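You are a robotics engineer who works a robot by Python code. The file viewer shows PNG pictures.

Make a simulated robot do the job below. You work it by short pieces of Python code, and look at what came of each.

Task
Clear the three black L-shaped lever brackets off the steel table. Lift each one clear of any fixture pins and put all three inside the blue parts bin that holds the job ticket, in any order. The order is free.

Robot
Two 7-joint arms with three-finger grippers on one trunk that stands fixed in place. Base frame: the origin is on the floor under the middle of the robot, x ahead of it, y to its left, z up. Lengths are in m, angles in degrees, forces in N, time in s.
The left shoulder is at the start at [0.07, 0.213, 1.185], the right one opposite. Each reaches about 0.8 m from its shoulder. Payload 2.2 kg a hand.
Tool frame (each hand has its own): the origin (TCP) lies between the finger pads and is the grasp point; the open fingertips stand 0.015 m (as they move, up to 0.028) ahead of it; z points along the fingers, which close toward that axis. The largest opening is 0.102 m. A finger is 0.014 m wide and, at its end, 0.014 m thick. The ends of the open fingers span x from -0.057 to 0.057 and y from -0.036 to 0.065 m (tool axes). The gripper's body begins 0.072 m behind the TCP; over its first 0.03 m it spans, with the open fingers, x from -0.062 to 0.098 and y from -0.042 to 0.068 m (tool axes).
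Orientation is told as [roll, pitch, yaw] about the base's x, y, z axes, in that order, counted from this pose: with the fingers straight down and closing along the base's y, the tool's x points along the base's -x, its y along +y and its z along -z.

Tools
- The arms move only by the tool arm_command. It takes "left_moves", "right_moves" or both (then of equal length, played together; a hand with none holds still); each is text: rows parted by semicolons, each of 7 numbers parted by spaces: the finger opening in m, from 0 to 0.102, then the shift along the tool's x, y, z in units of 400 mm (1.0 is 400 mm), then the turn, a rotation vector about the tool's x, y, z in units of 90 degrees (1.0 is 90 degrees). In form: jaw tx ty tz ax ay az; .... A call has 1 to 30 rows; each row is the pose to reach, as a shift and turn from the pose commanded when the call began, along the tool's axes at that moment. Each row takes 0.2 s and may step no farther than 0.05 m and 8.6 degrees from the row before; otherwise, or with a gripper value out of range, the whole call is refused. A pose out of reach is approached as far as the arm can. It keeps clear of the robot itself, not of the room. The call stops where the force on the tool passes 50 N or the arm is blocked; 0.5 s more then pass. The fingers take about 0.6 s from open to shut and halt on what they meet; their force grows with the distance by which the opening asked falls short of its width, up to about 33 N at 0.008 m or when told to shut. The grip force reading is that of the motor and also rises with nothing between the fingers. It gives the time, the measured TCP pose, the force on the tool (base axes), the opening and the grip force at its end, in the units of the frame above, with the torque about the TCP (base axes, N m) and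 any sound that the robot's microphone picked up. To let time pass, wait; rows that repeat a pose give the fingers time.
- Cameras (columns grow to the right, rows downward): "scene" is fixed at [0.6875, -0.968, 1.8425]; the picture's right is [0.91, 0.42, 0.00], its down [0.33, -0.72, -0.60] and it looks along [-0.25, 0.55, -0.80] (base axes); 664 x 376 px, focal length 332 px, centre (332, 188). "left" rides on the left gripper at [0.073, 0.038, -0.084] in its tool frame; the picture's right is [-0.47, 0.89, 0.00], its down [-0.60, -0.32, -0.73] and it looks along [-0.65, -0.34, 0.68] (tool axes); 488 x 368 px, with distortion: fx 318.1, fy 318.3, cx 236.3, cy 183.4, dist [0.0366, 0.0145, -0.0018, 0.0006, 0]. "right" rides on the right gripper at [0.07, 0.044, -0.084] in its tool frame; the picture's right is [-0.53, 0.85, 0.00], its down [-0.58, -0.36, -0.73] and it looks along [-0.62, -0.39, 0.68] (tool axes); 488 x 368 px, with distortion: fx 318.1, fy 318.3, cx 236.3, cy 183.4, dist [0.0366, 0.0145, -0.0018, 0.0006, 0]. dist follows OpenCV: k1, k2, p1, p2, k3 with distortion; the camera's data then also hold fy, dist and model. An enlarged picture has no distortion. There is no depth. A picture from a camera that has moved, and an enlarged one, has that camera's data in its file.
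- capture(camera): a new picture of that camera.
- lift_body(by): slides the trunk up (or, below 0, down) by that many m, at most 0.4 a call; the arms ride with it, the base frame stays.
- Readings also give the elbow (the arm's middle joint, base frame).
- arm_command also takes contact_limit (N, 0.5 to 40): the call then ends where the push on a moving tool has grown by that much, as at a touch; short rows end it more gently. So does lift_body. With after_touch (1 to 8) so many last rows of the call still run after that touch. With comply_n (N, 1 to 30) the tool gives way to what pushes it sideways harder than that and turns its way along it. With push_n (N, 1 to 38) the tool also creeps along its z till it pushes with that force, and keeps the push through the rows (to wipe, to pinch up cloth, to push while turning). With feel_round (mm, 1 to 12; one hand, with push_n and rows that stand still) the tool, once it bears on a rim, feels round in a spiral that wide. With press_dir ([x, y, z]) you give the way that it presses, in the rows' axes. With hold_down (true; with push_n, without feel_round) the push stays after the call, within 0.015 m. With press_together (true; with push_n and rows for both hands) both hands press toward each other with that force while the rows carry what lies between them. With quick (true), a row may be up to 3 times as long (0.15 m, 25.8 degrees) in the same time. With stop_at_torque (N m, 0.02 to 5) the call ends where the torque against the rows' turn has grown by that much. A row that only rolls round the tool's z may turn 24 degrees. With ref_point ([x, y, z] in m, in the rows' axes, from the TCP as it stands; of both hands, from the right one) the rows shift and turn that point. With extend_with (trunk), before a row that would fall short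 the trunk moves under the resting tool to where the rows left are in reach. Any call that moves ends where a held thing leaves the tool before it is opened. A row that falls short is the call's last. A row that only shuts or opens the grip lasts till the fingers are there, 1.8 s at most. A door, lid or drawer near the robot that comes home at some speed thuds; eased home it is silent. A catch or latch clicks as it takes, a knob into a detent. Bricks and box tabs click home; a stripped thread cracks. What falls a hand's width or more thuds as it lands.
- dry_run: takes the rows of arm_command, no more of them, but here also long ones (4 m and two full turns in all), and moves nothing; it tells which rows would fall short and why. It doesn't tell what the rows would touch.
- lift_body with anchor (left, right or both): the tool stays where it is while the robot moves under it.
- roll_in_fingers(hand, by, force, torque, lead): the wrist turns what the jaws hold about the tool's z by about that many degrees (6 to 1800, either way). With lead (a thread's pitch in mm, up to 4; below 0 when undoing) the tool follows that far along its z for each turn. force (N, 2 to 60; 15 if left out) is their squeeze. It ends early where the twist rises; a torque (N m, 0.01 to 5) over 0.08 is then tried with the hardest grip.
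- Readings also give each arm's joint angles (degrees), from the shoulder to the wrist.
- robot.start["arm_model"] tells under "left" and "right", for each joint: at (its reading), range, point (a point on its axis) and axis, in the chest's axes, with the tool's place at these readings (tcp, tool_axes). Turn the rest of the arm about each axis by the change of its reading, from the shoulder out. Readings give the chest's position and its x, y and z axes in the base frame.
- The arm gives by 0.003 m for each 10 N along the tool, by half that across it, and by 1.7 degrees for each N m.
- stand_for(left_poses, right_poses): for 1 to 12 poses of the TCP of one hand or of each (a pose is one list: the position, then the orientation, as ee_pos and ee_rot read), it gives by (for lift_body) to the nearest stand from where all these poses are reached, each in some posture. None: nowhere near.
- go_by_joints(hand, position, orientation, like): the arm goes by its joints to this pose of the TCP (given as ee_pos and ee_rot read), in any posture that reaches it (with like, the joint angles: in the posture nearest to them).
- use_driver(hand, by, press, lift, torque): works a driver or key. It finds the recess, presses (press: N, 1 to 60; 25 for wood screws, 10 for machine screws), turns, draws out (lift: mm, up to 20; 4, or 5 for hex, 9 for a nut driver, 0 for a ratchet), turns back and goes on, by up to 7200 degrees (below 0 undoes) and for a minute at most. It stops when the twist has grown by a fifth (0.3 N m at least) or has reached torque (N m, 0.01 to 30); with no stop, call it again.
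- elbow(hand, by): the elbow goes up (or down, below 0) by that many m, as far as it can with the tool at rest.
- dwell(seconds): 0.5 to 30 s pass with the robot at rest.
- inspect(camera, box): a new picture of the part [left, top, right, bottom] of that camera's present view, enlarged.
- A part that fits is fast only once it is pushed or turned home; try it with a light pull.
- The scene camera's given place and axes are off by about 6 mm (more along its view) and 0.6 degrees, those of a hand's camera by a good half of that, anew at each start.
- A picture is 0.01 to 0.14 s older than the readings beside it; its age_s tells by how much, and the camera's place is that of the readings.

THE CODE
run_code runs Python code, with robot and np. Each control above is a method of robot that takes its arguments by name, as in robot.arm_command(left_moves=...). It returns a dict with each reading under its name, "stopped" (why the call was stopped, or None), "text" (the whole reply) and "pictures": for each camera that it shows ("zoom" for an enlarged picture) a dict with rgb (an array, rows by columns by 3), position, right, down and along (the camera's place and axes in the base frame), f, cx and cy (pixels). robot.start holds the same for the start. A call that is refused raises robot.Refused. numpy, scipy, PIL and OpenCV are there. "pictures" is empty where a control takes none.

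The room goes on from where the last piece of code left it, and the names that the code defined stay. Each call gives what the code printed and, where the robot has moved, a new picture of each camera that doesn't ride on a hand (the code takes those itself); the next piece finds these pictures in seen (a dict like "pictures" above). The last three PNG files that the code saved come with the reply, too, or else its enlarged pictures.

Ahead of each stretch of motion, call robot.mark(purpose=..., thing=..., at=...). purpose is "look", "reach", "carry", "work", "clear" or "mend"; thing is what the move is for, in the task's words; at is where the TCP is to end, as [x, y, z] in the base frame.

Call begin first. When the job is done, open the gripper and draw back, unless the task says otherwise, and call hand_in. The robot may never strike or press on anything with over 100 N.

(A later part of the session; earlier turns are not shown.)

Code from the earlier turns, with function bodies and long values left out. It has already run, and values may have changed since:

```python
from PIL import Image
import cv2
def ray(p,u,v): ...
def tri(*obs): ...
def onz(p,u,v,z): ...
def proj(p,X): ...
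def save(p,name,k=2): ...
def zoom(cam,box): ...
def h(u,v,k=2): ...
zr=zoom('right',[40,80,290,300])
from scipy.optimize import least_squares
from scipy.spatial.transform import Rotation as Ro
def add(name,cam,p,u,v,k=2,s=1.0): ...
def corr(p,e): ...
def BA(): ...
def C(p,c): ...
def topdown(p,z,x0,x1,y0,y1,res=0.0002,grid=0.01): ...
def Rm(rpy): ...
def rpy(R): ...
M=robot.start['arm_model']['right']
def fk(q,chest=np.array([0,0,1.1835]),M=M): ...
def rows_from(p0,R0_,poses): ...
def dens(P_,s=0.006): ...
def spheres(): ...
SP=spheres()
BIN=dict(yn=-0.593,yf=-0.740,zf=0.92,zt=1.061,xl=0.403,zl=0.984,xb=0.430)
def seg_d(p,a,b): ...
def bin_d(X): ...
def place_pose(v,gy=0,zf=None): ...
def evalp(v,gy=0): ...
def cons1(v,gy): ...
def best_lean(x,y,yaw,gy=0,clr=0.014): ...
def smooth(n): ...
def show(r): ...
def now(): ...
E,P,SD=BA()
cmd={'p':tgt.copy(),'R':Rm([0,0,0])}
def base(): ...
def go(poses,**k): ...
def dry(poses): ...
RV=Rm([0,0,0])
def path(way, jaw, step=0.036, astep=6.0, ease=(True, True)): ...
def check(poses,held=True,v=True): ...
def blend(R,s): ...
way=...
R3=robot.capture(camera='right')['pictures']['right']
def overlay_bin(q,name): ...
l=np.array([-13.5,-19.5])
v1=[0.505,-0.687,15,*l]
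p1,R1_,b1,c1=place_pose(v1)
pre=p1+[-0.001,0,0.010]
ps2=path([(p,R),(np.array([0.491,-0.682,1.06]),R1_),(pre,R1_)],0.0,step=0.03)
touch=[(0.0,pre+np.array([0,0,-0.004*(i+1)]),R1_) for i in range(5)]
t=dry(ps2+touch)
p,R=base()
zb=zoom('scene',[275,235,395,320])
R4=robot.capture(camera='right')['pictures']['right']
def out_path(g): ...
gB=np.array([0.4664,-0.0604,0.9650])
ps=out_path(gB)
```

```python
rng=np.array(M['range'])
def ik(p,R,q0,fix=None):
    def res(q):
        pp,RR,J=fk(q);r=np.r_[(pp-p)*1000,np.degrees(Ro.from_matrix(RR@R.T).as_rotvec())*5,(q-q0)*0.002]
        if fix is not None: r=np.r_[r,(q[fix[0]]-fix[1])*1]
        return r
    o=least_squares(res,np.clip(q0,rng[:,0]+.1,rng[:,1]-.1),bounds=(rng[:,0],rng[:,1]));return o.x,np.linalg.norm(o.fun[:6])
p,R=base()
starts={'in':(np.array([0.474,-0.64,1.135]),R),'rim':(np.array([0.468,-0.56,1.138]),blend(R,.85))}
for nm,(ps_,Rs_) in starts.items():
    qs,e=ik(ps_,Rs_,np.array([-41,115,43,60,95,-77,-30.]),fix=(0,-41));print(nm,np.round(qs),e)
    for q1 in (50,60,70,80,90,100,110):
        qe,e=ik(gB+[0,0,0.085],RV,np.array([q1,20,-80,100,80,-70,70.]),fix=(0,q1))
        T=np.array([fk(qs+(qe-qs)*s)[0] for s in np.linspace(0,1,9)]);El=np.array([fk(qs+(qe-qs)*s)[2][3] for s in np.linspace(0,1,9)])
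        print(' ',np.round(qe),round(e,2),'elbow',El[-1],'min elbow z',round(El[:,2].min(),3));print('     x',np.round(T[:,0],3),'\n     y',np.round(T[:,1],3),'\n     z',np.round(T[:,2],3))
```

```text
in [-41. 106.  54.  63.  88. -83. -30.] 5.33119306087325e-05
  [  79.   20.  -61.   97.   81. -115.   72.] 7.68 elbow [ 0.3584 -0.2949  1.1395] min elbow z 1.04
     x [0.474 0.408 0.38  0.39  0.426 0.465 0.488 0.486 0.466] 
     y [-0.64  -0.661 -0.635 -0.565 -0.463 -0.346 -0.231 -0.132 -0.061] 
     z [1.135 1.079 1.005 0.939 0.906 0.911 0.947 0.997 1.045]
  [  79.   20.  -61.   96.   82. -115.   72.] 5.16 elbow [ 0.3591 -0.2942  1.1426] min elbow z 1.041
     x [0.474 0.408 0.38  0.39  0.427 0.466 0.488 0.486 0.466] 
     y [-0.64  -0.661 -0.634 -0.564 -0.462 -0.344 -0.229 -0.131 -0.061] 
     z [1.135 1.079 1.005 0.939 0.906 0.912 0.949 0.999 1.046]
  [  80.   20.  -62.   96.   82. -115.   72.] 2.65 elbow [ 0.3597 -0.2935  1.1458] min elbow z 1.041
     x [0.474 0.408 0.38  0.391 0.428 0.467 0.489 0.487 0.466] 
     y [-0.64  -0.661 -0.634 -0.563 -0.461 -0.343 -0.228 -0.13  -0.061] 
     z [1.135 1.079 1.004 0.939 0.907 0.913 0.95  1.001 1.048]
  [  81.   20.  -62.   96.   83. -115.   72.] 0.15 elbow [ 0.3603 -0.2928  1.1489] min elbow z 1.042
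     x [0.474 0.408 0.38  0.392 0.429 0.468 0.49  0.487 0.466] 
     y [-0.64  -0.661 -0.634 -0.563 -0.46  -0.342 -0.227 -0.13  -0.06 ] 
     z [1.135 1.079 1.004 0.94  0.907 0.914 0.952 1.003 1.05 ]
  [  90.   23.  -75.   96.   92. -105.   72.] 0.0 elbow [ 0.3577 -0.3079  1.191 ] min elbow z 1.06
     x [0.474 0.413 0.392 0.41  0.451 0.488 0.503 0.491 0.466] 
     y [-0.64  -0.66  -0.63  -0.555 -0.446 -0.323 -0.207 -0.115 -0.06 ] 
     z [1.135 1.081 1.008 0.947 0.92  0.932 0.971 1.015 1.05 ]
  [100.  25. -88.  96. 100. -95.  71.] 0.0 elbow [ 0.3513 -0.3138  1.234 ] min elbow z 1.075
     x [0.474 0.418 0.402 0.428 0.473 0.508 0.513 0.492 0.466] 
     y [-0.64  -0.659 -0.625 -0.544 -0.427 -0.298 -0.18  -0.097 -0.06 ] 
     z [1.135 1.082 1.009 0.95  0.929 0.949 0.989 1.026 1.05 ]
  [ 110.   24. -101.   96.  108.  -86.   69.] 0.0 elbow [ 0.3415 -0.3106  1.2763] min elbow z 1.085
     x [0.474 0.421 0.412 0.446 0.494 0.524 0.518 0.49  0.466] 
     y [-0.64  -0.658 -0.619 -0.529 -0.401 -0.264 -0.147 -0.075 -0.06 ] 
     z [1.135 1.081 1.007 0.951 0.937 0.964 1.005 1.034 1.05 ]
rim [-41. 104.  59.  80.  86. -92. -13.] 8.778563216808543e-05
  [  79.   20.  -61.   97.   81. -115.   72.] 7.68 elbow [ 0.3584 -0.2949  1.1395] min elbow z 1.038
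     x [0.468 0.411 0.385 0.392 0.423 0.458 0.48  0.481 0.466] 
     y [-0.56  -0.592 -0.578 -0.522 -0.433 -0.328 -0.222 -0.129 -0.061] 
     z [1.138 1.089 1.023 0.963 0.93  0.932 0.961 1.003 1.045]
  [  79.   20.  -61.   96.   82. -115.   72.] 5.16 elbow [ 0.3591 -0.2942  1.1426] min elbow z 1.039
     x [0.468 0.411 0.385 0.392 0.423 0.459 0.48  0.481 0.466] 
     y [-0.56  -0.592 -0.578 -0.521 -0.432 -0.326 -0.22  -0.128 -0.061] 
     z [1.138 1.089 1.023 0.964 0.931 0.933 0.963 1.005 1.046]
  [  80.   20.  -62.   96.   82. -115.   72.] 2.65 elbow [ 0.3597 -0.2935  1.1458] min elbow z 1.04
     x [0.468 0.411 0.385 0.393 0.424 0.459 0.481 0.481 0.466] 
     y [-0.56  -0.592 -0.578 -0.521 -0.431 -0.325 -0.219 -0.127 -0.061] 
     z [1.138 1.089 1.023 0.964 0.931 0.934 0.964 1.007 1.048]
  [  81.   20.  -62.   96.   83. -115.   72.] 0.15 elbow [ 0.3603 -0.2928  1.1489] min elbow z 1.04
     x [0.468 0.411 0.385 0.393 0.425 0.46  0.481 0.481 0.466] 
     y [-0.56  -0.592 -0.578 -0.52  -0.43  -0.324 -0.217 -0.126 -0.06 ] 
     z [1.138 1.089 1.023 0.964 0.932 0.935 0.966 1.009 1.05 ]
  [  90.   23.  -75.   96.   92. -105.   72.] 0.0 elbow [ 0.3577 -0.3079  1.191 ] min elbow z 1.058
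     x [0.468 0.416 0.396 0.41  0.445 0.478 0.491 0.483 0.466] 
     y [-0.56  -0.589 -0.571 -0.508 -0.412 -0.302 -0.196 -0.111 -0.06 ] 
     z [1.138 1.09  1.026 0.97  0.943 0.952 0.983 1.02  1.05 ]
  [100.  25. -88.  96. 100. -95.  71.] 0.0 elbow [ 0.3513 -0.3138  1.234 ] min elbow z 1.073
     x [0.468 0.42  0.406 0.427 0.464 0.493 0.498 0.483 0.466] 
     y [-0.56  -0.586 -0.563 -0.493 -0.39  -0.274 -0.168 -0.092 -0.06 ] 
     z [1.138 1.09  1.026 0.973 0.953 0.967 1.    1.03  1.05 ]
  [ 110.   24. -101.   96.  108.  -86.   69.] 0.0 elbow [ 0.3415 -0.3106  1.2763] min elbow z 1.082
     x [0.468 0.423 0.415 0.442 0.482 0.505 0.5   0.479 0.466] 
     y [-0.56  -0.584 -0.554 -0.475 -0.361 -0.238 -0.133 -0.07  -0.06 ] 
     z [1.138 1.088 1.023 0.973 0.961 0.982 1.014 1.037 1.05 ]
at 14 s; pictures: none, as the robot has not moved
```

```python
np.set_printoptions(linewidth=200)
starts={'a':(np.array([0.467,-0.50,1.16]),blend(R,.7)),'b':(np.array([0.467,-0.42,1.16]),blend(R,.5)),'c':(np.array([0.467,-0.33,1.15]),blend(R,.3))}
for nm,(ps_,Rs_) in starts.items():
  for qq in (-45,-30):
    qs,e=ik(ps_,Rs_,np.array([qq,115,43,70,95,-77,-10.]),fix=(0,qq));print(nm,np.round(qs),round(e,2))
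    for q1 in (115,130):
        qe,e=ik(gB+[0,0,0.10],RV,np.array([q1,20,-110,100,110,-70,70.]),fix=(0,q1))
        FF=[fk(qs+(qe-qs)*s) for s in np.linspace(0,1,9)];T=np.array([f[0] for f in FF]);El=np.array([f[2][3] for f in FF])
        print(' ',np.round(qe),round(e,2),'elbow',El[-1],'min elbow z',round(El[:,2].min(),3),'tilt',np.round([np.degrees(np.arccos(-f[1][2,2])) for f in FF]));print('     x',np.round(T[:,0],2),'y',np.round(T[:,1],2),'\n     z',np.round(T[:,2],3))
print('normal branch at C and in the bin')
for q1 in (100,115,130):
    q,e=ik(np.array([0.4664,0.037,0.965]),RV,np.array([q1,10,-110,100,110,-70,70.]),fix=(0,q1));print(np.round(q),round(e,2),fk(q)[2][3])
    q,e=ik(p,R,np.array([q1,60,-110,45,110,-70,-40.]),fix=(0,q1));print(np.round(q),round(e,2),fk(q)[2][3])
```

```text
a [ -45.  108.   67.   85.   89. -100.   -1.] 0.0
code22:10: RuntimeWarning: invalid value encountered in arccos
  print(' ',np.round(qe),round(e,2),'elbow',El[-1],'min elbow z',round(El[:,2].min(),3),'tilt',np.round([np.degrees(np.arccos(-f[1][2,2])) for f in FF]));print('     x',np.round(T[:,0],2),'y',np.round(T[:,1],2),'\n     z',np.round(T[:,2],3))
  [ 115.   23. -105.   95.  113.  -84.   67.] 0.0 elbow [ 0.3344 -0.3064  1.2984] min elbow z 1.09 tilt [17. 13. 16. 25. 35. 38. 33. 20. nan]
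     x [0.47 0.42 0.41 0.43 0.47 0.49 0.49 0.47 0.47] y [-0.5  -0.54 -0.53 -0.46 -0.35 -0.23 -0.13 -0.06 -0.06] 
     z [1.16  1.121 1.057 1.004 0.987 1.006 1.035 1.053 1.065]
  [ 130.   16. -126.   95.  129.  -69.   58.] 0.0 elbow [ 0.3076 -0.2757  1.3607] min elbow z 1.087 tilt [17. 14. 21. 34. 45. 47. 39. 22. nan]
     x [0.47 0.42 0.42 0.45 0.49 0.5  0.47 0.45 0.47] y [-0.5  -0.54 -0.51 -0.42 -0.29 -0.15 -0.05 -0.02 -0.06] 
     z [1.16  1.114 1.046 1.    1.    1.03  1.054 1.055 1.065]
a [-30. 111.  46.  85.  95. -94.  -2.] 0.0
  [ 115.   23. -105.   95.  113.  -84.   67.] 0.0 elbow [ 0.3344 -0.3064  1.2984] min elbow z 1.104 tilt [17. 13. 17. 27. 35. 37. 32. 19. nan]
     x [0.47 0.42 0.42 0.44 0.48 0.5  0.49 0.47 0.47] y [-0.5  -0.54 -0.52 -0.45 -0.34 -0.23 -0.13 -0.07 -0.06] 
     z [1.16  1.113 1.051 1.003 0.991 1.008 1.034 1.052 1.065]
  [ 130.   16. -126.   95.  129.  -69.   58.] 0.0 elbow [ 0.3076 -0.2757  1.3607] min elbow z 1.104 tilt [17. 14. 23. 35. 44. 45. 37. 21. nan]
     x [0.47 0.43 0.43 0.46 0.49 0.5  0.47 0.45 0.47] y [-0.5  -0.53 -0.5  -0.4  -0.27 -0.15 -0.06 -0.03 -0.06] 
     z [1.16  1.106 1.04  1.    1.003 1.03  1.05  1.053 1.065]
b [ -45.  114.   66.   92.   97. -101.   15.] 0.0
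  [ 115.   23. -105.   95.  113.  -84.   67.] 0.0 elbow [ 0.3344 -0.3064  1.2984] min elbow z 1.098 tilt [12. 10. 14. 25. 35. 39. 34. 20. nan]
     x [0.47 0.42 0.4  0.42 0.45 0.48 0.48 0.47 0.47] y [-0.42 -0.48 -0.49 -0.44 -0.35 -0.23 -0.13 -0.07 -0.06] 
     z [1.16  1.135 1.079 1.025 1.002 1.013 1.037 1.053 1.065]
  [ 130.   16. -126.   95.  129.  -69.   58.] 0.0 elbow [ 0.3076 -0.2757  1.3607] min elbow z 1.097 tilt [12. 10. 20. 34. 45. 48. 40. 23. nan]
     x [0.47 0.42 0.41 0.43 0.47 0.48 0.46 0.44 0.47] y [-0.42 -0.48 -0.47 -0.4  -0.28 -0.15 -0.06 -0.02 -0.06] 
     z [1.16  1.129 1.069 1.021 1.013 1.036 1.055 1.054 1.065]
b [-30. 119.  44.  92. 105. -93.  13.] 0.0
  [ 115.   23. -105.   95.  113.  -84.   67.] 0.0 elbow [ 0.3344 -0.3064  1.2984] min elbow z 1.114 tilt [12. 10. 17. 27. 36. 38. 33. 20. nan]
     x [0.47 0.42 0.41 0.43 0.46 0.48 0.48 0.47 0.47] y [-0.42 -0.48 -0.48 -0.43 -0.34 -0.23 -0.13 -0.07 -0.06] 
     z [1.16  1.13  1.074 1.024 1.004 1.014 1.035 1.052 1.065]
  [ 130.   16. -126.   95.  129.  -69.   58.] 0.0 elbow [ 0.3076 -0.2757  1.3607] min elbow z 1.115 tilt [12. 11. 22. 36. 46. 47. 39. 22. nan]
     x [0.47 0.43 0.42 0.44 0.47 0.48 0.46 0.45 0.47] y [-0.42 -0.48 -0.46 -0.39 -0.27 -0.16 -0.07 -0.03 -0.06] 
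     z [1.16  1.124 1.064 1.021 1.015 1.034 1.051 1.053 1.065]
c [-45. 123.  63.  97. 107. -97.  31.] 0.0
  [ 115.   23. -105.   95.  113.  -84.   67.] 0.0 elbow [ 0.3344 -0.3064  1.2984] min elbow z 1.106 tilt [ 7.  7. 14. 25. 36. 40. 35. 21. nan]
     x [0.47 0.43 0.4  0.41 0.44 0.47 0.47 0.46 0.47] y [-0.33 -0.42 -0.46 -0.43 -0.35 -0.24 -0.14 -0.07 -0.06] 
     z [1.15  1.145 1.101 1.047 1.016 1.018 1.038 1.053 1.065]
  [ 130.   16. -126.   95.  129.  -69.   58.] 0.0 elbow [ 0.3076 -0.2757  1.3607] min elbow z 1.112 tilt [ 7.  8. 20. 35. 47. 50. 42. 24. nan]
     x [0.47 0.43 0.41 0.42 0.46 0.47 0.45 0.44 0.47] y [-0.33 -0.42 -0.44 -0.39 -0.29 -0.16 -0.07 -0.03 -0.06] 
     z [1.15  1.14  1.092 1.042 1.025 1.04  1.056 1.054 1.065]
c [-30. 130.  40.  97. 117. -86.  26.] 0.0
  [ 115.   23. -105.   95.  113.  -84.   67.] 0.0 elbow [ 0.3344 -0.3064  1.2984] min elbow z 1.123 tilt [ 7.  9. 17. 28. 37. 40. 35. 21. nan]
     x [0.47 0.43 0.41 0.41 0.44 0.47 0.47 0.46 0.47] y [-0.33 -0.42 -0.45 -0.42 -0.34 -0.24 -0.14 -0.08 -0.06] 
     z [1.15  1.145 1.101 1.048 1.018 1.019 1.036 1.051 1.065]
  [ 130.   16. -126.   95.  129.  -69.   58.] 0.0 elbow [ 0.3076 -0.2757  1.3607] min elbow z 1.132 tilt [ 7. 11. 23. 38. 48. 50. 42. 24. nan]
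     x [0.47 0.43 0.41 0.43 0.46 0.47 0.46 0.45 0.47] y [-0.33 -0.42 -0.44 -0.39 -0.29 -0.17 -0.08 -0.04 -0.06] 
     z [1.15  1.141 1.092 1.044 1.027 1.039 1.052 1.053 1.065]
normal branch at C and in the bin
[ 100.    7. -104.   84.  101.  -78.   75.] 0.0 [ 0.3694 -0.2206  1.2292]
[ 100.   70. -111.   44.   97.  -61.  -41.] 0.0 [ 0.1979 -0.4876  1.1958]
[ 115.   -0. -125.   84.  122.  -62.   68.] 0.0 [ 0.3502 -0.1888  1.2961]
[ 115.   66. -143.   44.  116.  -54.  -44.] 0.0 [ 0.2058 -0.4814  1.2216]
[ 129.  -15. -147.   84.  157.  -48.   48.] 0.21 [ 0.3083 -0.1217  1.3466]
[ 119.   67. -147.   48.  115.  -53.  -41.] 5.34 [ 0.1975 -0.4845  1.2277]
at 14 s; pictures: none, as the robot has not moved
```

```python
def sweep(qs,qe):
    FF=[fk(qs+(qe-qs)*s) for s in np.linspace(0,1,11)];T=np.array([f[0] for f in FF])
    dmin=min((bin_d(SP[:,:3]@f[1].T+f[0])-SP[:,3:]).min() for f in FF);zmin=min(((SP[:,:3]@f[1].T+f[0])[:,2]-SP[:,3]).min() for f in FF)
    print('   bin clr %.3f lowest %.3f'%(dmin,zmin),'\n     x',np.round(T[:,0],2),'\n     y',np.round(T[:,1],2),'\n     z',np.round(T[:,2],3))
for st,bl in (([0.40,-0.52,1.18],.7),([0.41,-0.50,1.19],.7),([0.42,-0.50,1.20],.9)):
  for qq in (-35,-10):
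    qs,e=ik(np.array(st),blend(R,bl),np.array([qq,115,43,70,95,-77,-10.]),fix=(0,qq));print(st,np.round(qs),round(e,2))
    qe,e=ik(gB+[0,-0.02,0.11],RV,np.array([115,20,-110,100,110,-70,70.]),fix=(0,115));print(' ',np.round(qe));sweep(qs,qe)
```

```text
[0.4, -0.52, 1.18] [ -35.   98.   68.   94.   86. -111.   -4.] 0.0
  [ 115.   27. -104.   96.  112.  -86.   66.]
   bin clr 0.038 lowest 0.986 
     x [0.4  0.38 0.39 0.41 0.44 0.46 0.48 0.48 0.47 0.47 0.47] 
     y [-0.52 -0.53 -0.52 -0.47 -0.41 -0.33 -0.24 -0.16 -0.11 -0.08 -0.08] 
     z [1.18  1.138 1.09  1.049 1.025 1.021 1.033 1.05  1.063 1.069 1.075]
[0.4, -0.52, 1.18] [ -10.  101.   38.   94.   91. -105.   -3.] 0.0
  [ 115.   27. -104.   96.  112.  -86.   66.]
   bin clr 0.058 lowest 0.997 
     x [0.4  0.39 0.4  0.43 0.45 0.47 0.49 0.48 0.48 0.47 0.47] 
     y [-0.52 -0.52 -0.5  -0.45 -0.38 -0.31 -0.23 -0.16 -0.11 -0.08 -0.08] 
     z [1.18  1.133 1.087 1.053 1.035 1.033 1.042 1.055 1.064 1.07  1.075]
[0.41, -0.5, 1.19] [ -35.  101.   68.   94.   89. -110.   -0.] 0.0
  [ 115.   27. -104.   96.  112.  -86.   66.]
   bin clr 0.046 lowest 0.990 
     x [0.41 0.39 0.39 0.4  0.43 0.46 0.48 0.48 0.47 0.47 0.47] 
     y [-0.5  -0.52 -0.51 -0.47 -0.41 -0.33 -0.25 -0.17 -0.11 -0.08 -0.08] 
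     z [1.19  1.15  1.103 1.059 1.032 1.025 1.034 1.05  1.063 1.069 1.075]
[0.41, -0.5, 1.19] [ -10.  106.   36.   94.   96. -102.   -0.] 0.0
  [ 115.   27. -104.   96.  112.  -86.   66.]
   bin clr 0.062 lowest 0.999 
     x [0.41 0.4  0.4  0.42 0.45 0.47 0.48 0.48 0.48 0.47 0.47] 
     y [-0.5  -0.51 -0.49 -0.45 -0.39 -0.31 -0.24 -0.17 -0.12 -0.09 -0.08] 
     z [1.19  1.144 1.098 1.06  1.039 1.034 1.041 1.053 1.063 1.069 1.075]
[0.42, -0.5, 1.2] [ -35.  101.   69.   96.   86. -108.   -2.] 0.0
  [ 115.   27. -104.   96.  112.  -86.   66.]
   bin clr 0.048 lowest 0.992 
     x [0.42 0.4  0.4  0.41 0.44 0.47 0.48 0.49 0.48 0.47 0.47] 
     y [-0.5  -0.52 -0.51 -0.48 -0.41 -0.33 -0.25 -0.17 -0.11 -0.08 -0.08] 
     z [1.2   1.159 1.11  1.065 1.036 1.029 1.037 1.052 1.064 1.069 1.075]
[0.42, -0.5, 1.2] [ -10.  106.   37.   96.   93. -100.   -2.] 0.0
  [ 115.   27. -104.   96.  112.  -86.   66.]
   bin clr 0.064 lowest 1.002 
     x [0.42 0.41 0.41 0.43 0.45 0.48 0.49 0.49 0.48 0.47 0.47] 
     y [-0.5  -0.51 -0.49 -0.45 -0.39 -0.31 -0.24 -0.17 -0.12 -0.09 -0.08] 
     z [1.2   1.153 1.105 1.067 1.044 1.038 1.044 1.055 1.064 1.07  1.075]
at 14 s; pictures: none, as the robot has not moved
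```

```python
p,R=base()
mid=np.array([0.425,-0.48,1.18])
ps=path([(p,R),(np.array([p[0]-0.014,p[1]+0.005,1.06]),R),(np.array([0.470,-0.652,1.125]),R),(np.array([0.445,-0.57,1.16]),blend(R,.95)),(mid,blend(R,.8))],0.046,step=0.04)
check(ps,held=False);t=dry(ps);print(t)
if 'every row' in t:
    robot.mark(purpose='clear',thing='first black L-shaped lever bracket',at=[float(v) for v in mid])
    r=go(ps)
    qs=np.array(r['right_joint angles'])
    for q1 in (115,122):
      for dz in (0.10,0.12):
        qe,e=ik(gB+[0,-0.02,dz],RV,np.array([q1,20,-110,100,110,-70,70.]),fix=(0,q1));print(dz,np.round(qe));sweep(qs,qe)
zb=zoom('scene',[275,235,395,320]);overlay_bin(C(zb,'scene'),'zb.png')
```

```text
[ 0.5016 -0.6872  0.9912] [-18.5 -15.   17.6] reach 0.558 grip [0.036 0.014 0.037] brk  0.931
[ 0.4978 -0.6862  1.0161] [-18.5 -15.   17.6] reach 0.555 grip [0.041 0.015 0.062] brk  0.956
[ 0.4904 -0.683   1.054 ] [-18.5 -15.   17.6] reach 0.551 grip [0.05  0.019 0.072] brk  0.994
[ 0.4817 -0.6738  1.0904] [-18.5 -15.   17.6] reach 0.545 grip [0.049 0.029 0.093] brk  1.031
[ 0.4713 -0.6546  1.1223] [-18.5 -15.   17.6] reach 0.531 grip [0.043 0.06  0.116] brk  1.063
[ 0.4597 -0.6238  1.1421] [-18.3 -14.9  17.4] reach 0.507 grip [0.045 0.096 0.13 ] brk  1.083
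[ 0.4498 -0.5885  1.1545] [-17.8 -14.6  16.9] reach 0.483 grip [0.058 0.133 0.141] brk  1.096
[ 0.4406 -0.5523  1.165 ] [-17.  -14.2  16.2] reach 0.459 grip [0.075 0.17  0.152] brk  1.107
[ 0.4321 -0.5156  1.1739] [-15.8 -13.4  15. ] reach 0.440 grip [0.09  0.208 0.166] brk  1.118
[ 0.4271 -0.4913  1.1784] [-14.8 -12.8  14.1] reach 0.429 grip [0.106 0.233 0.178] brk  1.123
[ 0.425 -0.48   1.18 ] [-14.4 -12.5  13.6] reach 0.424 grip [0.114 0.244 0.185] brk  1.126
every row is in reach
stopped: None | t 16.7
  right_ee_pos [0.4248, -0.4799, 1.1816]
  right_ee_rot [-14.5, -12.6, 13.6]
  right_contact_force [-0.1, -0.8, 0.4]
  right_moment [-0.01, -0.01, -0.01]
  right_grip_width 0.0444
  right_grasp_force 0.1
  right_joint angles [-5.4, 110.6, 25.4, 98.2, 98.7, -93.4, 2.6]
  right_elbow [0.108, -0.4884, 1.2973]
  chest position [-0.0008, -0.0004, 1.183]
0.1 [ 115.   27. -105.   97.  112.  -84.   66.]
   bin clr 0.074 lowest 0.991 
     x [0.42 0.41 0.41 0.43 0.45 0.47 0.48 0.48 0.47 0.47 0.47] 
     y [-0.48 -0.49 -0.48 -0.44 -0.38 -0.31 -0.23 -0.17 -0.12 -0.09 -0.08] 
     z [1.18  1.137 1.092 1.055 1.033 1.027 1.032 1.042 1.052 1.058 1.065]
0.12 [ 115.   27. -102.   95.  112.  -88.   66.]
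   bin clr 0.074 lowest 0.999 
     x [0.42 0.41 0.41 0.43 0.45 0.47 0.48 0.48 0.48 0.47 0.47] 
     y [-0.48 -0.49 -0.48 -0.44 -0.38 -0.31 -0.24 -0.17 -0.12 -0.09 -0.08] 
     z [1.18  1.139 1.096 1.06  1.04  1.035 1.042 1.054 1.066 1.075 1.085]
0.1 [ 122.   24. -115.   97.  118.  -78.   63.]
   bin clr 0.081 lowest 0.995 
     x [0.42 0.41 0.41 0.43 0.46 0.47 0.48 0.48 0.47 0.46 0.47] 
     y [-0.48 -0.49 -0.47 -0.42 -0.36 -0.28 -0.2  -0.14 -0.09 -0.07 -0.08] 
     z [1.18  1.135 1.089 1.053 1.034 1.031 1.039 1.048 1.055 1.058 1.065]
0.12 [ 122.   25. -111.   95.  118.  -82.   63.]
   bin clr 0.080 lowest 1.003 
     x [0.42 0.41 0.41 0.43 0.45 0.47 0.48 0.48 0.47 0.46 0.47] 
     y [-0.48 -0.49 -0.47 -0.43 -0.36 -0.29 -0.21 -0.15 -0.1  -0.08 -0.08] 
     z [1.18  1.137 1.093 1.058 1.04  1.039 1.048 1.06  1.069 1.076 1.085]
at 17 s; pictures: scene, zb.png
```

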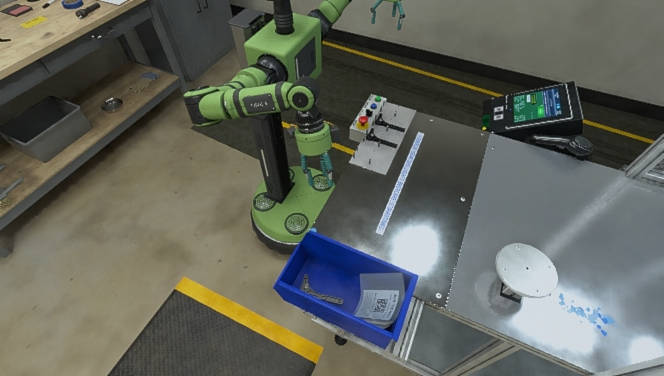

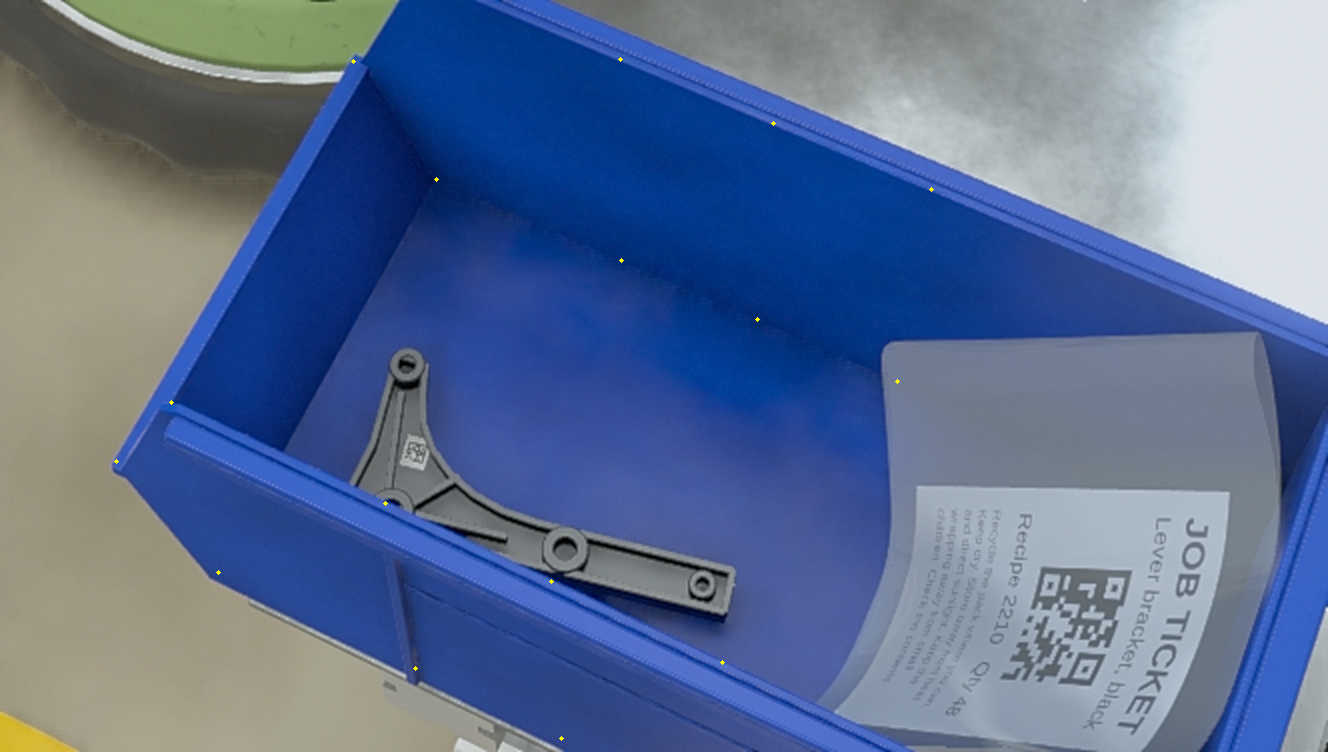

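```python
robot.mark(purpose='reach',thing='second black L-shaped lever bracket',at=[float(v) for v in gB])
tB=gB+[0,-0.015,0.105]
r=robot.go_by_joints(hand='right',position=[float(v) for v in tB],orientation=[0,0,0],like=[119,25,-110,96,115,-81,65]);show(r);print(r['text'][-400:])
cmd['p'],cmd['R']=tB.copy(),RV
p,R=base()
ps=path([(p,R),(gB+[0,0,0.05],RV),(gB,RV)],0.046,step=0.028);print([x[1] for x in ps]);print(dry(ps))
def footprint(g,name):
    z=zoom('right',[110,0,370,196]);q=C(z,'right');im=np.array(Image.fromarray(z['rgb']).resize((976,744),Image.LANCZOS))
    for a in (90,210,330):
        X=g+[-0.0029,0.0006,0]+RV@np.array([0.0303*np.cos(np.radians(a)),0.0303*np.sin(np.radians(a)),0.028])
        for b in range(0,360,15):
            Y=X+np.array([0.007*np.cos(np.radians(b)),0.007*np.sin(np.radians(b)),0]);Y[2]=0.949
            u,v=proj(q,Y)[0]*2+.5;cv2.circle(im,(int(u),int(v)),1,(255,0,0),-1)
    for n in P:
        if (P[n]-q['position'])@q['along']>0.03:
            u,v=proj(q,P[n])[0]*2+.5;cv2.circle(im,(int(u),int(v)),2,(255,255,0),-1)
    Image.fromarray(im).save(name)
footprint(gB,'fp.png')
```

```text
stopped: None | t 21.2
  right_ee_pos [0.4668, -0.0754, 1.0705]
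  right_ee_rot [-0.2, -0.1, 0.0]
  right_contact_force [-0.4, 0.3, 0.4]
  right_moment [0.0, -0.04, 0.01]
  right_grip_width 0.0444
  right_grasp_force 0.1
  right_joint angles [116.4, 25.4, -106.5, 96.0, 113.1, -83.6, 65.7]
  right_elbow [0.3266, -0.3196, 1.3033]
  chest position [-0.0009, -0.0002, 1.1834]
1, 0.0]
right_contact_force: [-0.4, 0.3, 0.4]
right_moment: [0.0, -0.04, 0.01]
right_grip_width: 0.0444
right_grasp_force: 0.1
right_joint angles: [116.4, 25.4, -106.5, 96.0, 113.1, -83.6, 65.7]
right_elbow: [0.3266, -0.3196, 1.3033]
trunk travel left (down, up): [-0.722, 0.218]
chest position: [-0.0009, -0.0002, 1.1834]
chest axes: [[1.0, 0.0, 0.0001], [0.0, 1.0, -0.0001], [-0.0001, 0.0001, 1.0]]
[array([ 0.4664, -0.0722,  1.0624]), array([ 0.4664, -0.0659,  1.0456]), array([ 0.4664, -0.0605,  1.0187]), array([ 0.4664, -0.0604,  0.9912]), array([ 0.4664, -0.0604,  0.9733]), array([ 0.4664, -0.0604,  0.965 ])]
every row is in reach
at 21 s; pictures: scene, fp.png
```

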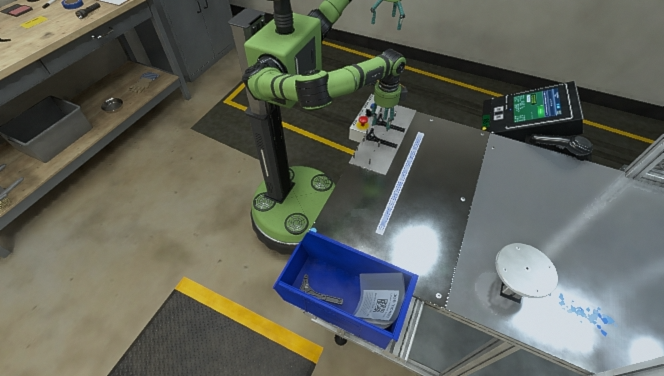

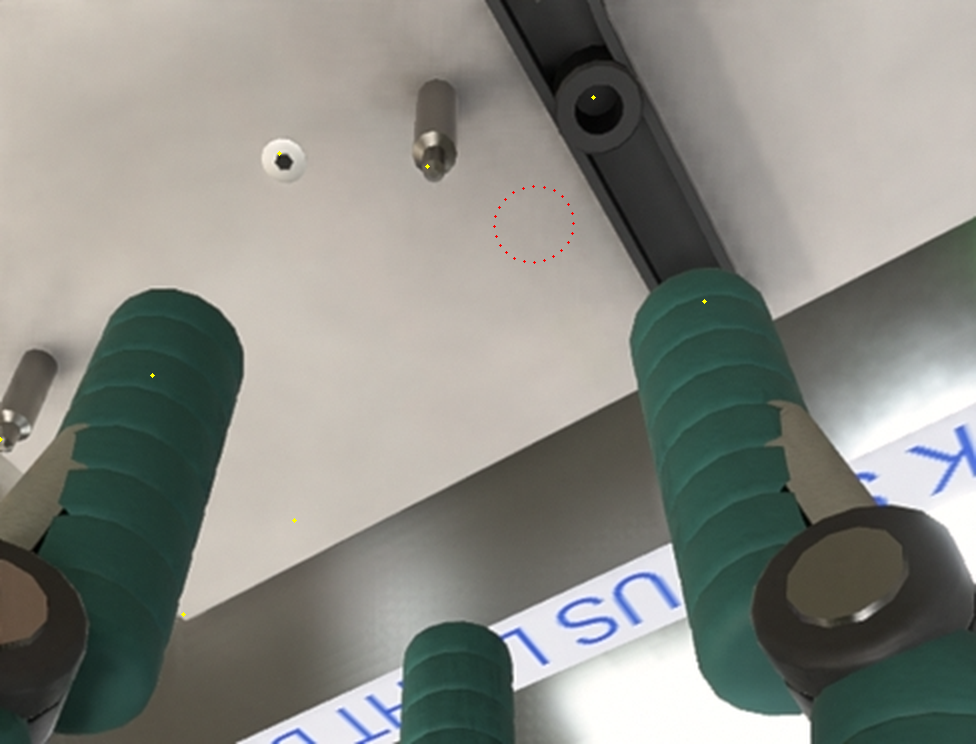

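```python
z=zoom('right',[110,0,370,196]);q=C(z,'right')
for n,uv in (('B mid',(598,106)),('screw1',(283,160)),('pinB3 tip',(433,173)),('pinA3 tip',(6,444)),('plate c2',(187,620))):
    print(n,onz(q,*h(*uv),P[n][2])-P[n])
zf=zoom('scene',[350,100,420,160]);q=C(zf,'scene')
im=np.array(Image.fromarray(zf['rgb']).resize((1328,752),Image.LANCZOS))
p,R=now()
for off in ([-0.0291,-0.0141,-0.0202],[-0.003,0.0308,-0.0205],[0.0235,-0.0151,-0.0195]):
    X=p+off;u,v=proj(q,X)[0]*2+.5
    cv2.circle(im,(int(u),int(v)),int(0.007*2*q['f']/((X-q['position'])@q['along'])),(255,255,0),1)
Image.fromarray(im).save('zf.png')
R5=robot.capture(camera='right')['pictures']['right'];q=C(R5,'right');im=np.array(Image.fromarray(R5['rgb']).resize((976,736),Image.LANCZOS))
for n in P:
    u,v=proj(q,P[n])[0]*2+.5
    if abs(u)<3000 and abs(v)<3000: cv2.circle(im,(int(u),int(v)),1,(255,0,0),-1)
Image.fromarray(im).save('R5.png')
```

```text
B mid [ 0.0016 -0.      0.    ]
screw1 [ 0.0013 -0.0002  0.    ]
pinB3 tip [0.0014 0.0002 0.    ]
pinA3 tip [0.0013 0.0002 0.    ]
plate c2 [ 0.0018 -0.0006  0.    ]
at 21 s; pictures: zf.png, R5.png
```

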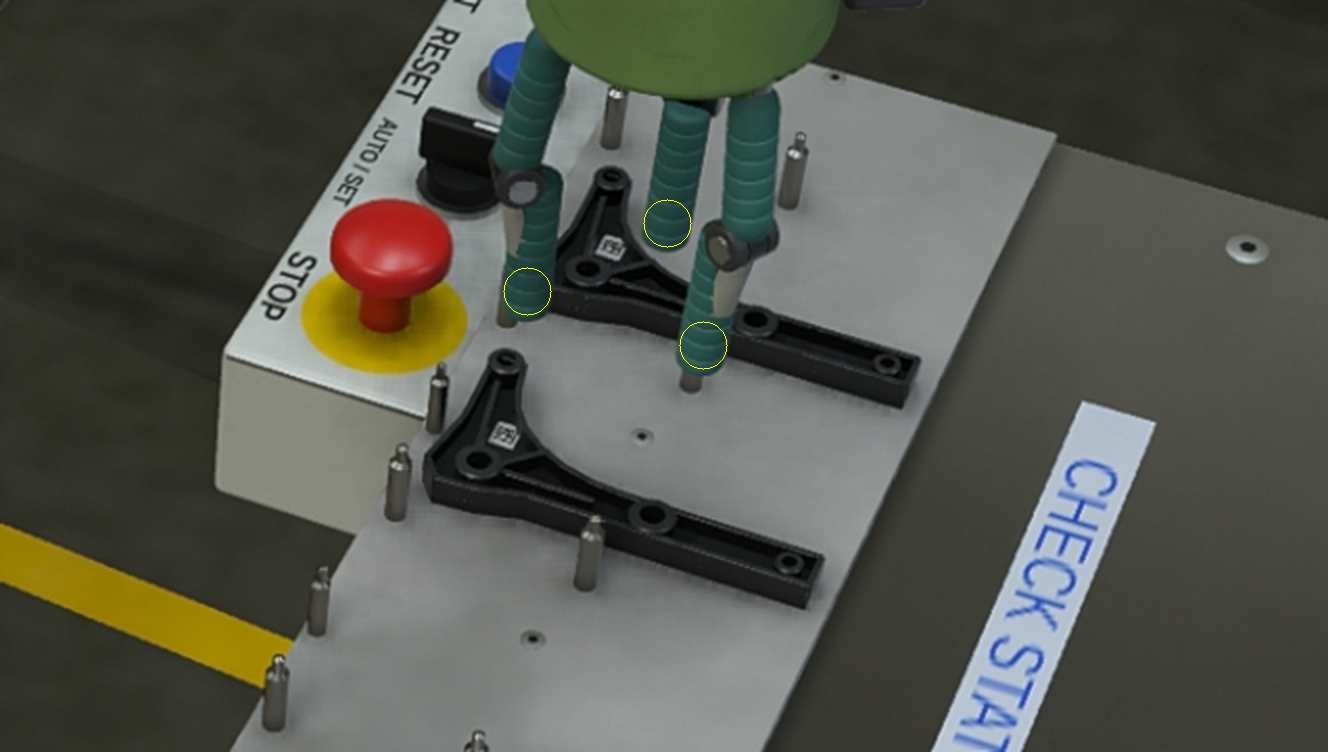

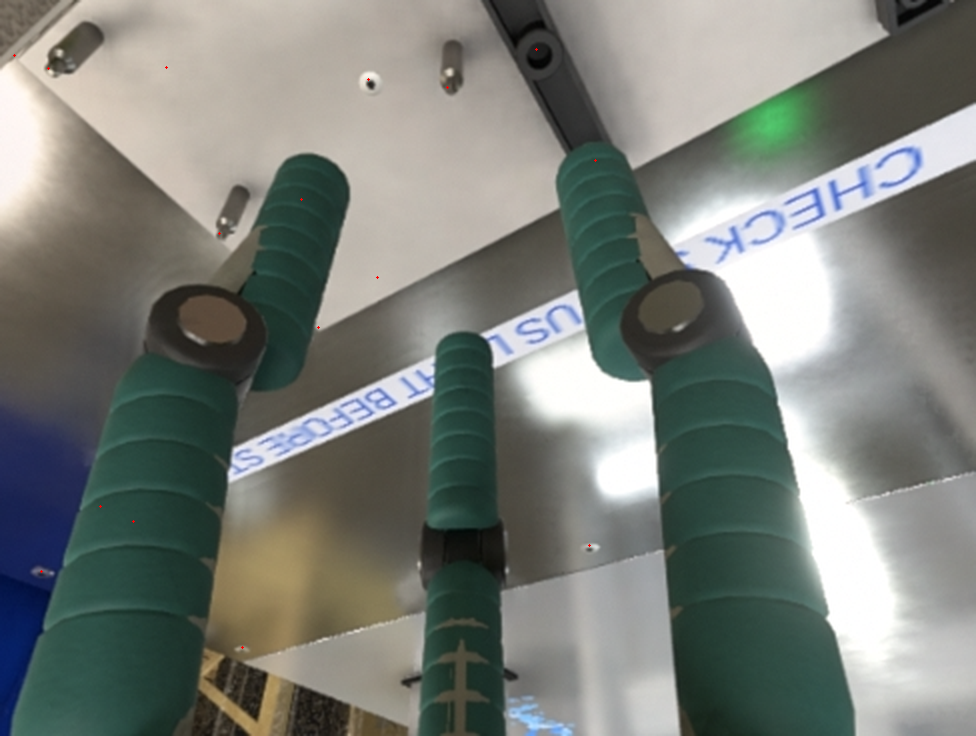

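```python
gB=np.array([0.4675,-0.0606,0.966])
p,R=base()
r=go(path([(p,R),(gB+[0,0,0.05],RV),(gB,RV)],0.046,step=0.026))
if r['stopped'] is None and np.linalg.norm(r['right_contact_force'])<3 and np.linalg.norm(now()[0]-gB)<0.003:
    r=go([(0.0,gB,RV)])
zf=zoom('scene',[350,110,410,160]);save(zf,'zf.png')
R2b=robot.capture(camera='right')['pictures']['right'];save(R2b,'R2.png')
zb=zoom('scene',[275,235,395,320])
td=topdown(C(zb,'scene'),0.932,0.41,0.64,-0.75,-0.58,res=0.00025)
def draw(td,b,col):
    pts=np.c_[(b[:,0]-0.41)/0.00025,(-0.58-b[:,1])/0.00025].astype(np.int32);cv2.polylines(td,[pts],True,col,1)
draw(td,evalp(v1)['b'],(255,255,255))
for v,col in (((0.523,-0.655,15),(255,0,0)),((0.521,-0.652,20),(0,255,0))):
    l=best_lean(*v,clr=0.014);draw(td,evalp([*v,*l])['b'],col)
Image.fromarray(td).save('td.png')
```

```text
stopped: None | t 23.1
  right_ee_pos [0.467, -0.0604, 0.9672]
  right_ee_rot [-0.2, 0.0, 0.1]
  right_contact_force [-0.1, -0.1, -0.2]
  right_moment [0.0, 0.01, -0.03]
  right_grip_width 0.0444
  right_grasp_force 0.0
  right_joint angles [106.7, 22.2, -112.7, 97.7, 103.8, -72.5, 70.2]
  right_elbow [0.3465, -0.302, 1.2607]
  chest position [-0.0008, -0.0002, 1.1832]
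stopped: None | t 23.9
  right_ee_pos [0.4684, -0.0605, 0.965]
  right_ee_rot [-0.1, -0.1, 0.1]
  right_contact_force [0.6, 0.8, 0.6]
  right_moment [0.02, 0.02, 0.02]
  right_grip_width 0.0198
  right_grasp_force 33.0
  right_joint angles [106.7, 22.2, -112.6, 97.5, 103.8, -72.5, 70.1]
  right_elbow [0.3514, -0.2999, 1.2584]
  chest position [-0.0008, -0.0004, 1.1832]
(0.523, -0.655, 15) True [ -4.2 -25.1] p [ 0.523  -0.655   0.9808] drop 0.026 reach 0.560 [0.014  0.0455 0.0197] [0.0268 0.0588 0.0349 0.0137]
(0.521, -0.652, 20) True [ -4.2 -23.4] p [ 0.521 -0.652  0.98 ] drop 0.025 reach 0.560 [0.014  0.0487 0.0221] [0.0297 0.0573 0.0288 0.017 ]
at 24 s; pictures: scene, zf.png, R2.png, td.png
```

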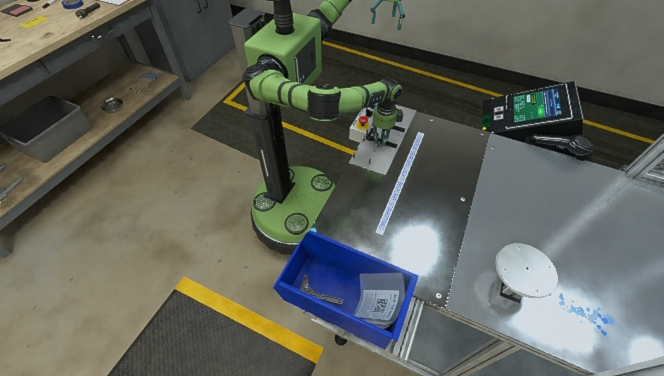

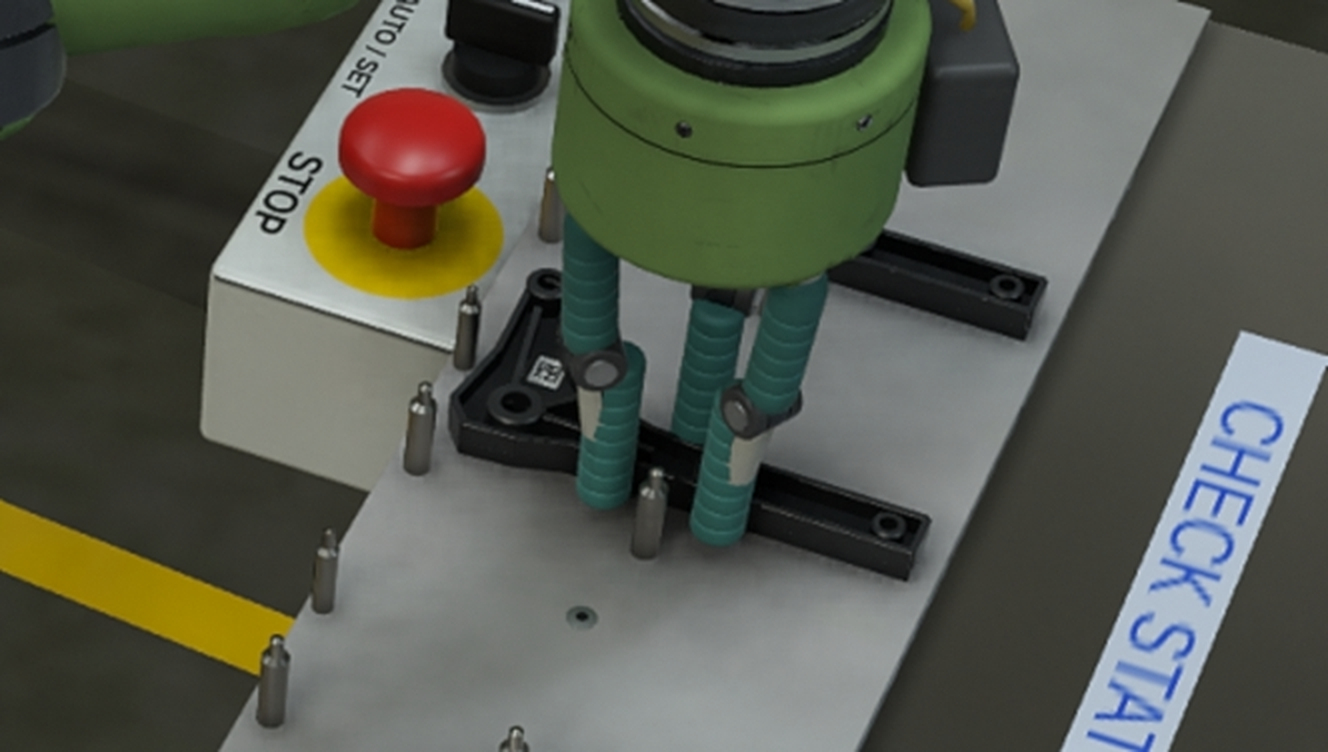

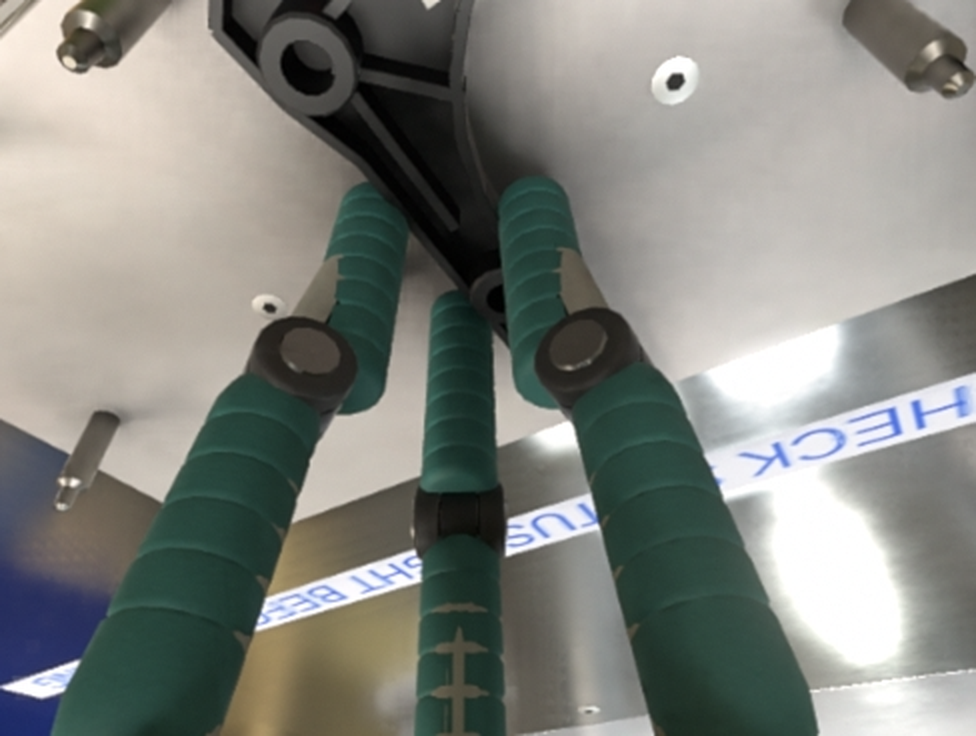

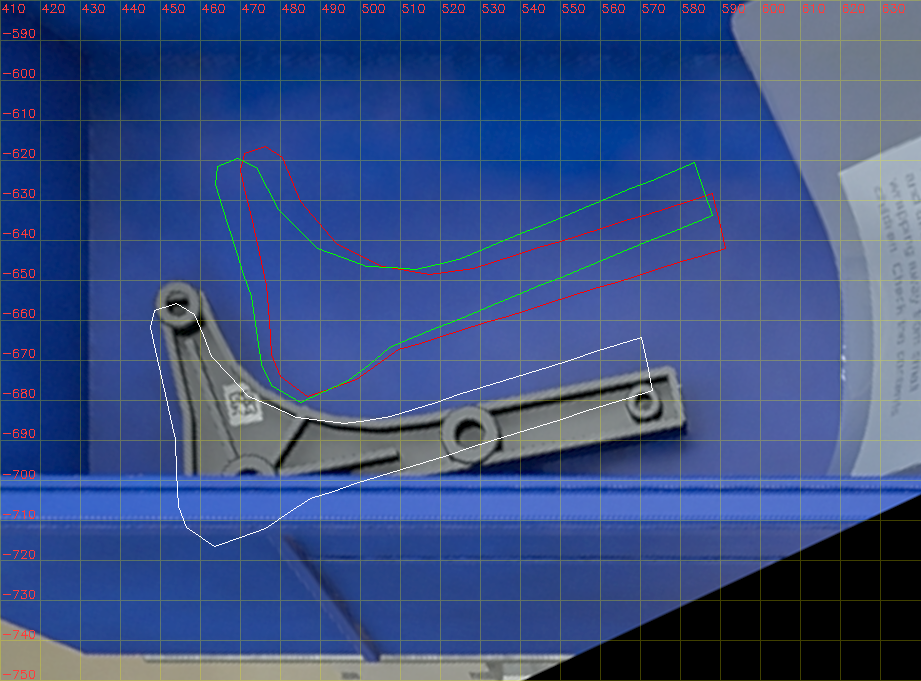

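```python
l=best_lean(0.522,-0.649,20,clr=0.014);v2=[0.522,-0.649,20,*l]
p2,R2_,b2,c2=place_pose(v2)
def carry_path(pe,Re,up=0.010):
    p,R=base();pre=pe+[-0.001,0,up]
    way=[(p,R),(p+[0,0,0.06],R),(np.array([0.468,p[1]-0.13,1.10]),blend(Re,.15)),(np.array([0.474,-0.50,1.15]),blend(Re,.8)),(np.array([0.482,-0.61,1.15]),Re),(np.array([0.492,pe[1]-0.010,1.115]),Re),(np.array([pe[0]-0.014,pe[1]-0.008,1.05]),Re),(pre,Re)]
    ps=path(way,0.0,step=0.036)
    touch=[(0.0,pre+np.array([0,0,-0.004*(i+1)]),Re) for i in range(int(up/0.004)+3)]
    return ps,touch
ps,touch=carry_path(p2,R2_);check(ps);print(len(ps),dry(ps+touch[-1:]))
```

```text
(0.522, -0.649, 20) True [ -2.2 -25.2] p [ 0.522  -0.649   0.9808] drop 0.026 reach 0.560 [0.014  0.049  0.0199] [0.0256 0.0616 0.0312 0.016 ]
[ 0.4675 -0.0606  0.9765] [0. 0. 0.] reach 0.426 grip [0.472 0.632 0.493] brk [0.509 0.671 0.522] 0.947
[ 0.4675 -0.0606  0.9991] [0. 0. 0.] reach 0.427 grip [0.473 0.635 0.497] brk [0.509 0.671 0.522] 0.97
[ 0.4675 -0.062   1.0338] [-0. -0.  0.] reach 0.430 grip [0.473 0.635 0.503] brk [0.507 0.669 0.521] 1.004
[ 0.4676 -0.0857  1.0588] [-0.2 -0.6  0.5] reach 0.425 grip [0.454 0.614 0.482] brk [0.483 0.645 0.498] 1.029
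[ 0.4677 -0.1166  1.0749] [-0.4 -1.5  1.2] reach 0.418 grip [0.426 0.586 0.453] brk [0.451 0.613 0.468] 1.044
[ 0.4678 -0.1491  1.0873] [-0.7 -2.4  1.9] reach 0.412 grip [0.398 0.556 0.423] brk [0.418 0.58  0.437] 1.055
[ 0.468  -0.1824  1.0977] [-1.  -3.4  2.8] reach 0.407 grip [0.368 0.526 0.392] brk [0.384 0.546 0.405] 1.064
[ 0.4682 -0.2161  1.1069] [-1.4 -4.6  3.8] reach 0.404 grip [0.334 0.496 0.361] brk [0.349 0.511 0.373] 1.071
[ 0.4685 -0.2499  1.1156] [-1.9 -6.1  5. ] reach 0.403 grip [0.3   0.462 0.331] brk [0.315 0.476 0.341] 1.078
[ 0.4689 -0.2838  1.1235] [-2.5 -7.7  6.5] reach 0.404 grip [0.267 0.428 0.301] brk [0.28  0.441 0.309] 1.084
[ 0.4695 -0.318   1.1306] [-3.3 -9.5  8.1] reach 0.407 grip [0.233 0.394 0.273] brk [0.245 0.406 0.278] 1.089
[ 0.4701 -0.3523  1.1368] [ -4.1 -11.3   9.8] reach 0.413 grip [0.2   0.359 0.245] brk [0.21  0.37  0.247] 1.092
[ 0.4708 -0.3868  1.1419] [ -5.  -13.2  11.5] reach 0.421 grip [0.168 0.325 0.219] brk [0.175 0.335 0.218] 1.095
[ 0.4717 -0.4214  1.146 ] [ -5.9 -15.   13.3] reach 0.431 grip [0.136 0.291 0.195] brk [0.141 0.299 0.19 ] 1.097
[ 0.4726 -0.4562  1.1487] [ -6.9 -16.7  15.1] reach 0.444 grip [0.106 0.257 0.174] brk [0.107 0.264 0.165] 1.097
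[ 0.4737 -0.491   1.1499] [ -7.9 -18.3  16.8] reach 0.459 grip [0.079 0.223 0.157] brk [0.076 0.228 0.144] 1.096
[ 0.4751 -0.5259  1.15  ] [ -9.  -19.8  18.6] reach 0.476 grip [0.059 0.189 0.145] brk [0.05  0.192 0.126] 1.094
[ 0.4773 -0.5607  1.15  ] [-10.2 -21.5  20.6] reach 0.495 grip [0.054 0.156 0.141] brk [0.038 0.157 0.117] 1.092
[ 0.4804 -0.5954  1.15  ] [-11.1 -22.7  22.1] reach 0.518 grip [0.057 0.124 0.143] brk [0.031 0.123 0.109] 1.09
[ 0.4845 -0.6292  1.1449] [-11.2 -22.8  22.3] reach 0.543 grip [0.052 0.092 0.14 ] brk [0.026 0.089 0.103] 1.085
[ 0.4898 -0.656   1.1237] [-11.2 -22.8  22.3] reach 0.561 grip [0.045 0.058 0.124] brk [0.033 0.057 0.083] 1.064
[ 0.4983 -0.6586  1.0905] [-11.2 -22.8  22.3] reach 0.561 grip [0.032 0.045 0.103] brk [0.035 0.052 0.056] 1.031
[ 0.5064 -0.6573  1.0566] [-11.2 -22.8  22.3] reach 0.560 grip [0.029 0.046 0.088] brk [0.034 0.053 0.042] 0.997
[ 0.5142 -0.6543  1.0228] [-11.2 -22.8  22.3] reach 0.560 grip [0.025 0.049 0.062] brk [0.031 0.056 0.04 ] 0.963
[ 0.5189 -0.6508  1.0009] [-11.2 -22.8  22.3] reach 0.559 grip [0.017 0.048 0.04 ] brk [0.027 0.06  0.037] 0.941
[ 0.521  -0.649   0.9908] [-11.2 -22.8  22.3] reach 0.559 grip [0.014 0.049 0.03 ] brk [0.026 0.062 0.036] 0.931
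26 every row is in reach
at 24 s; pictures: scene
```

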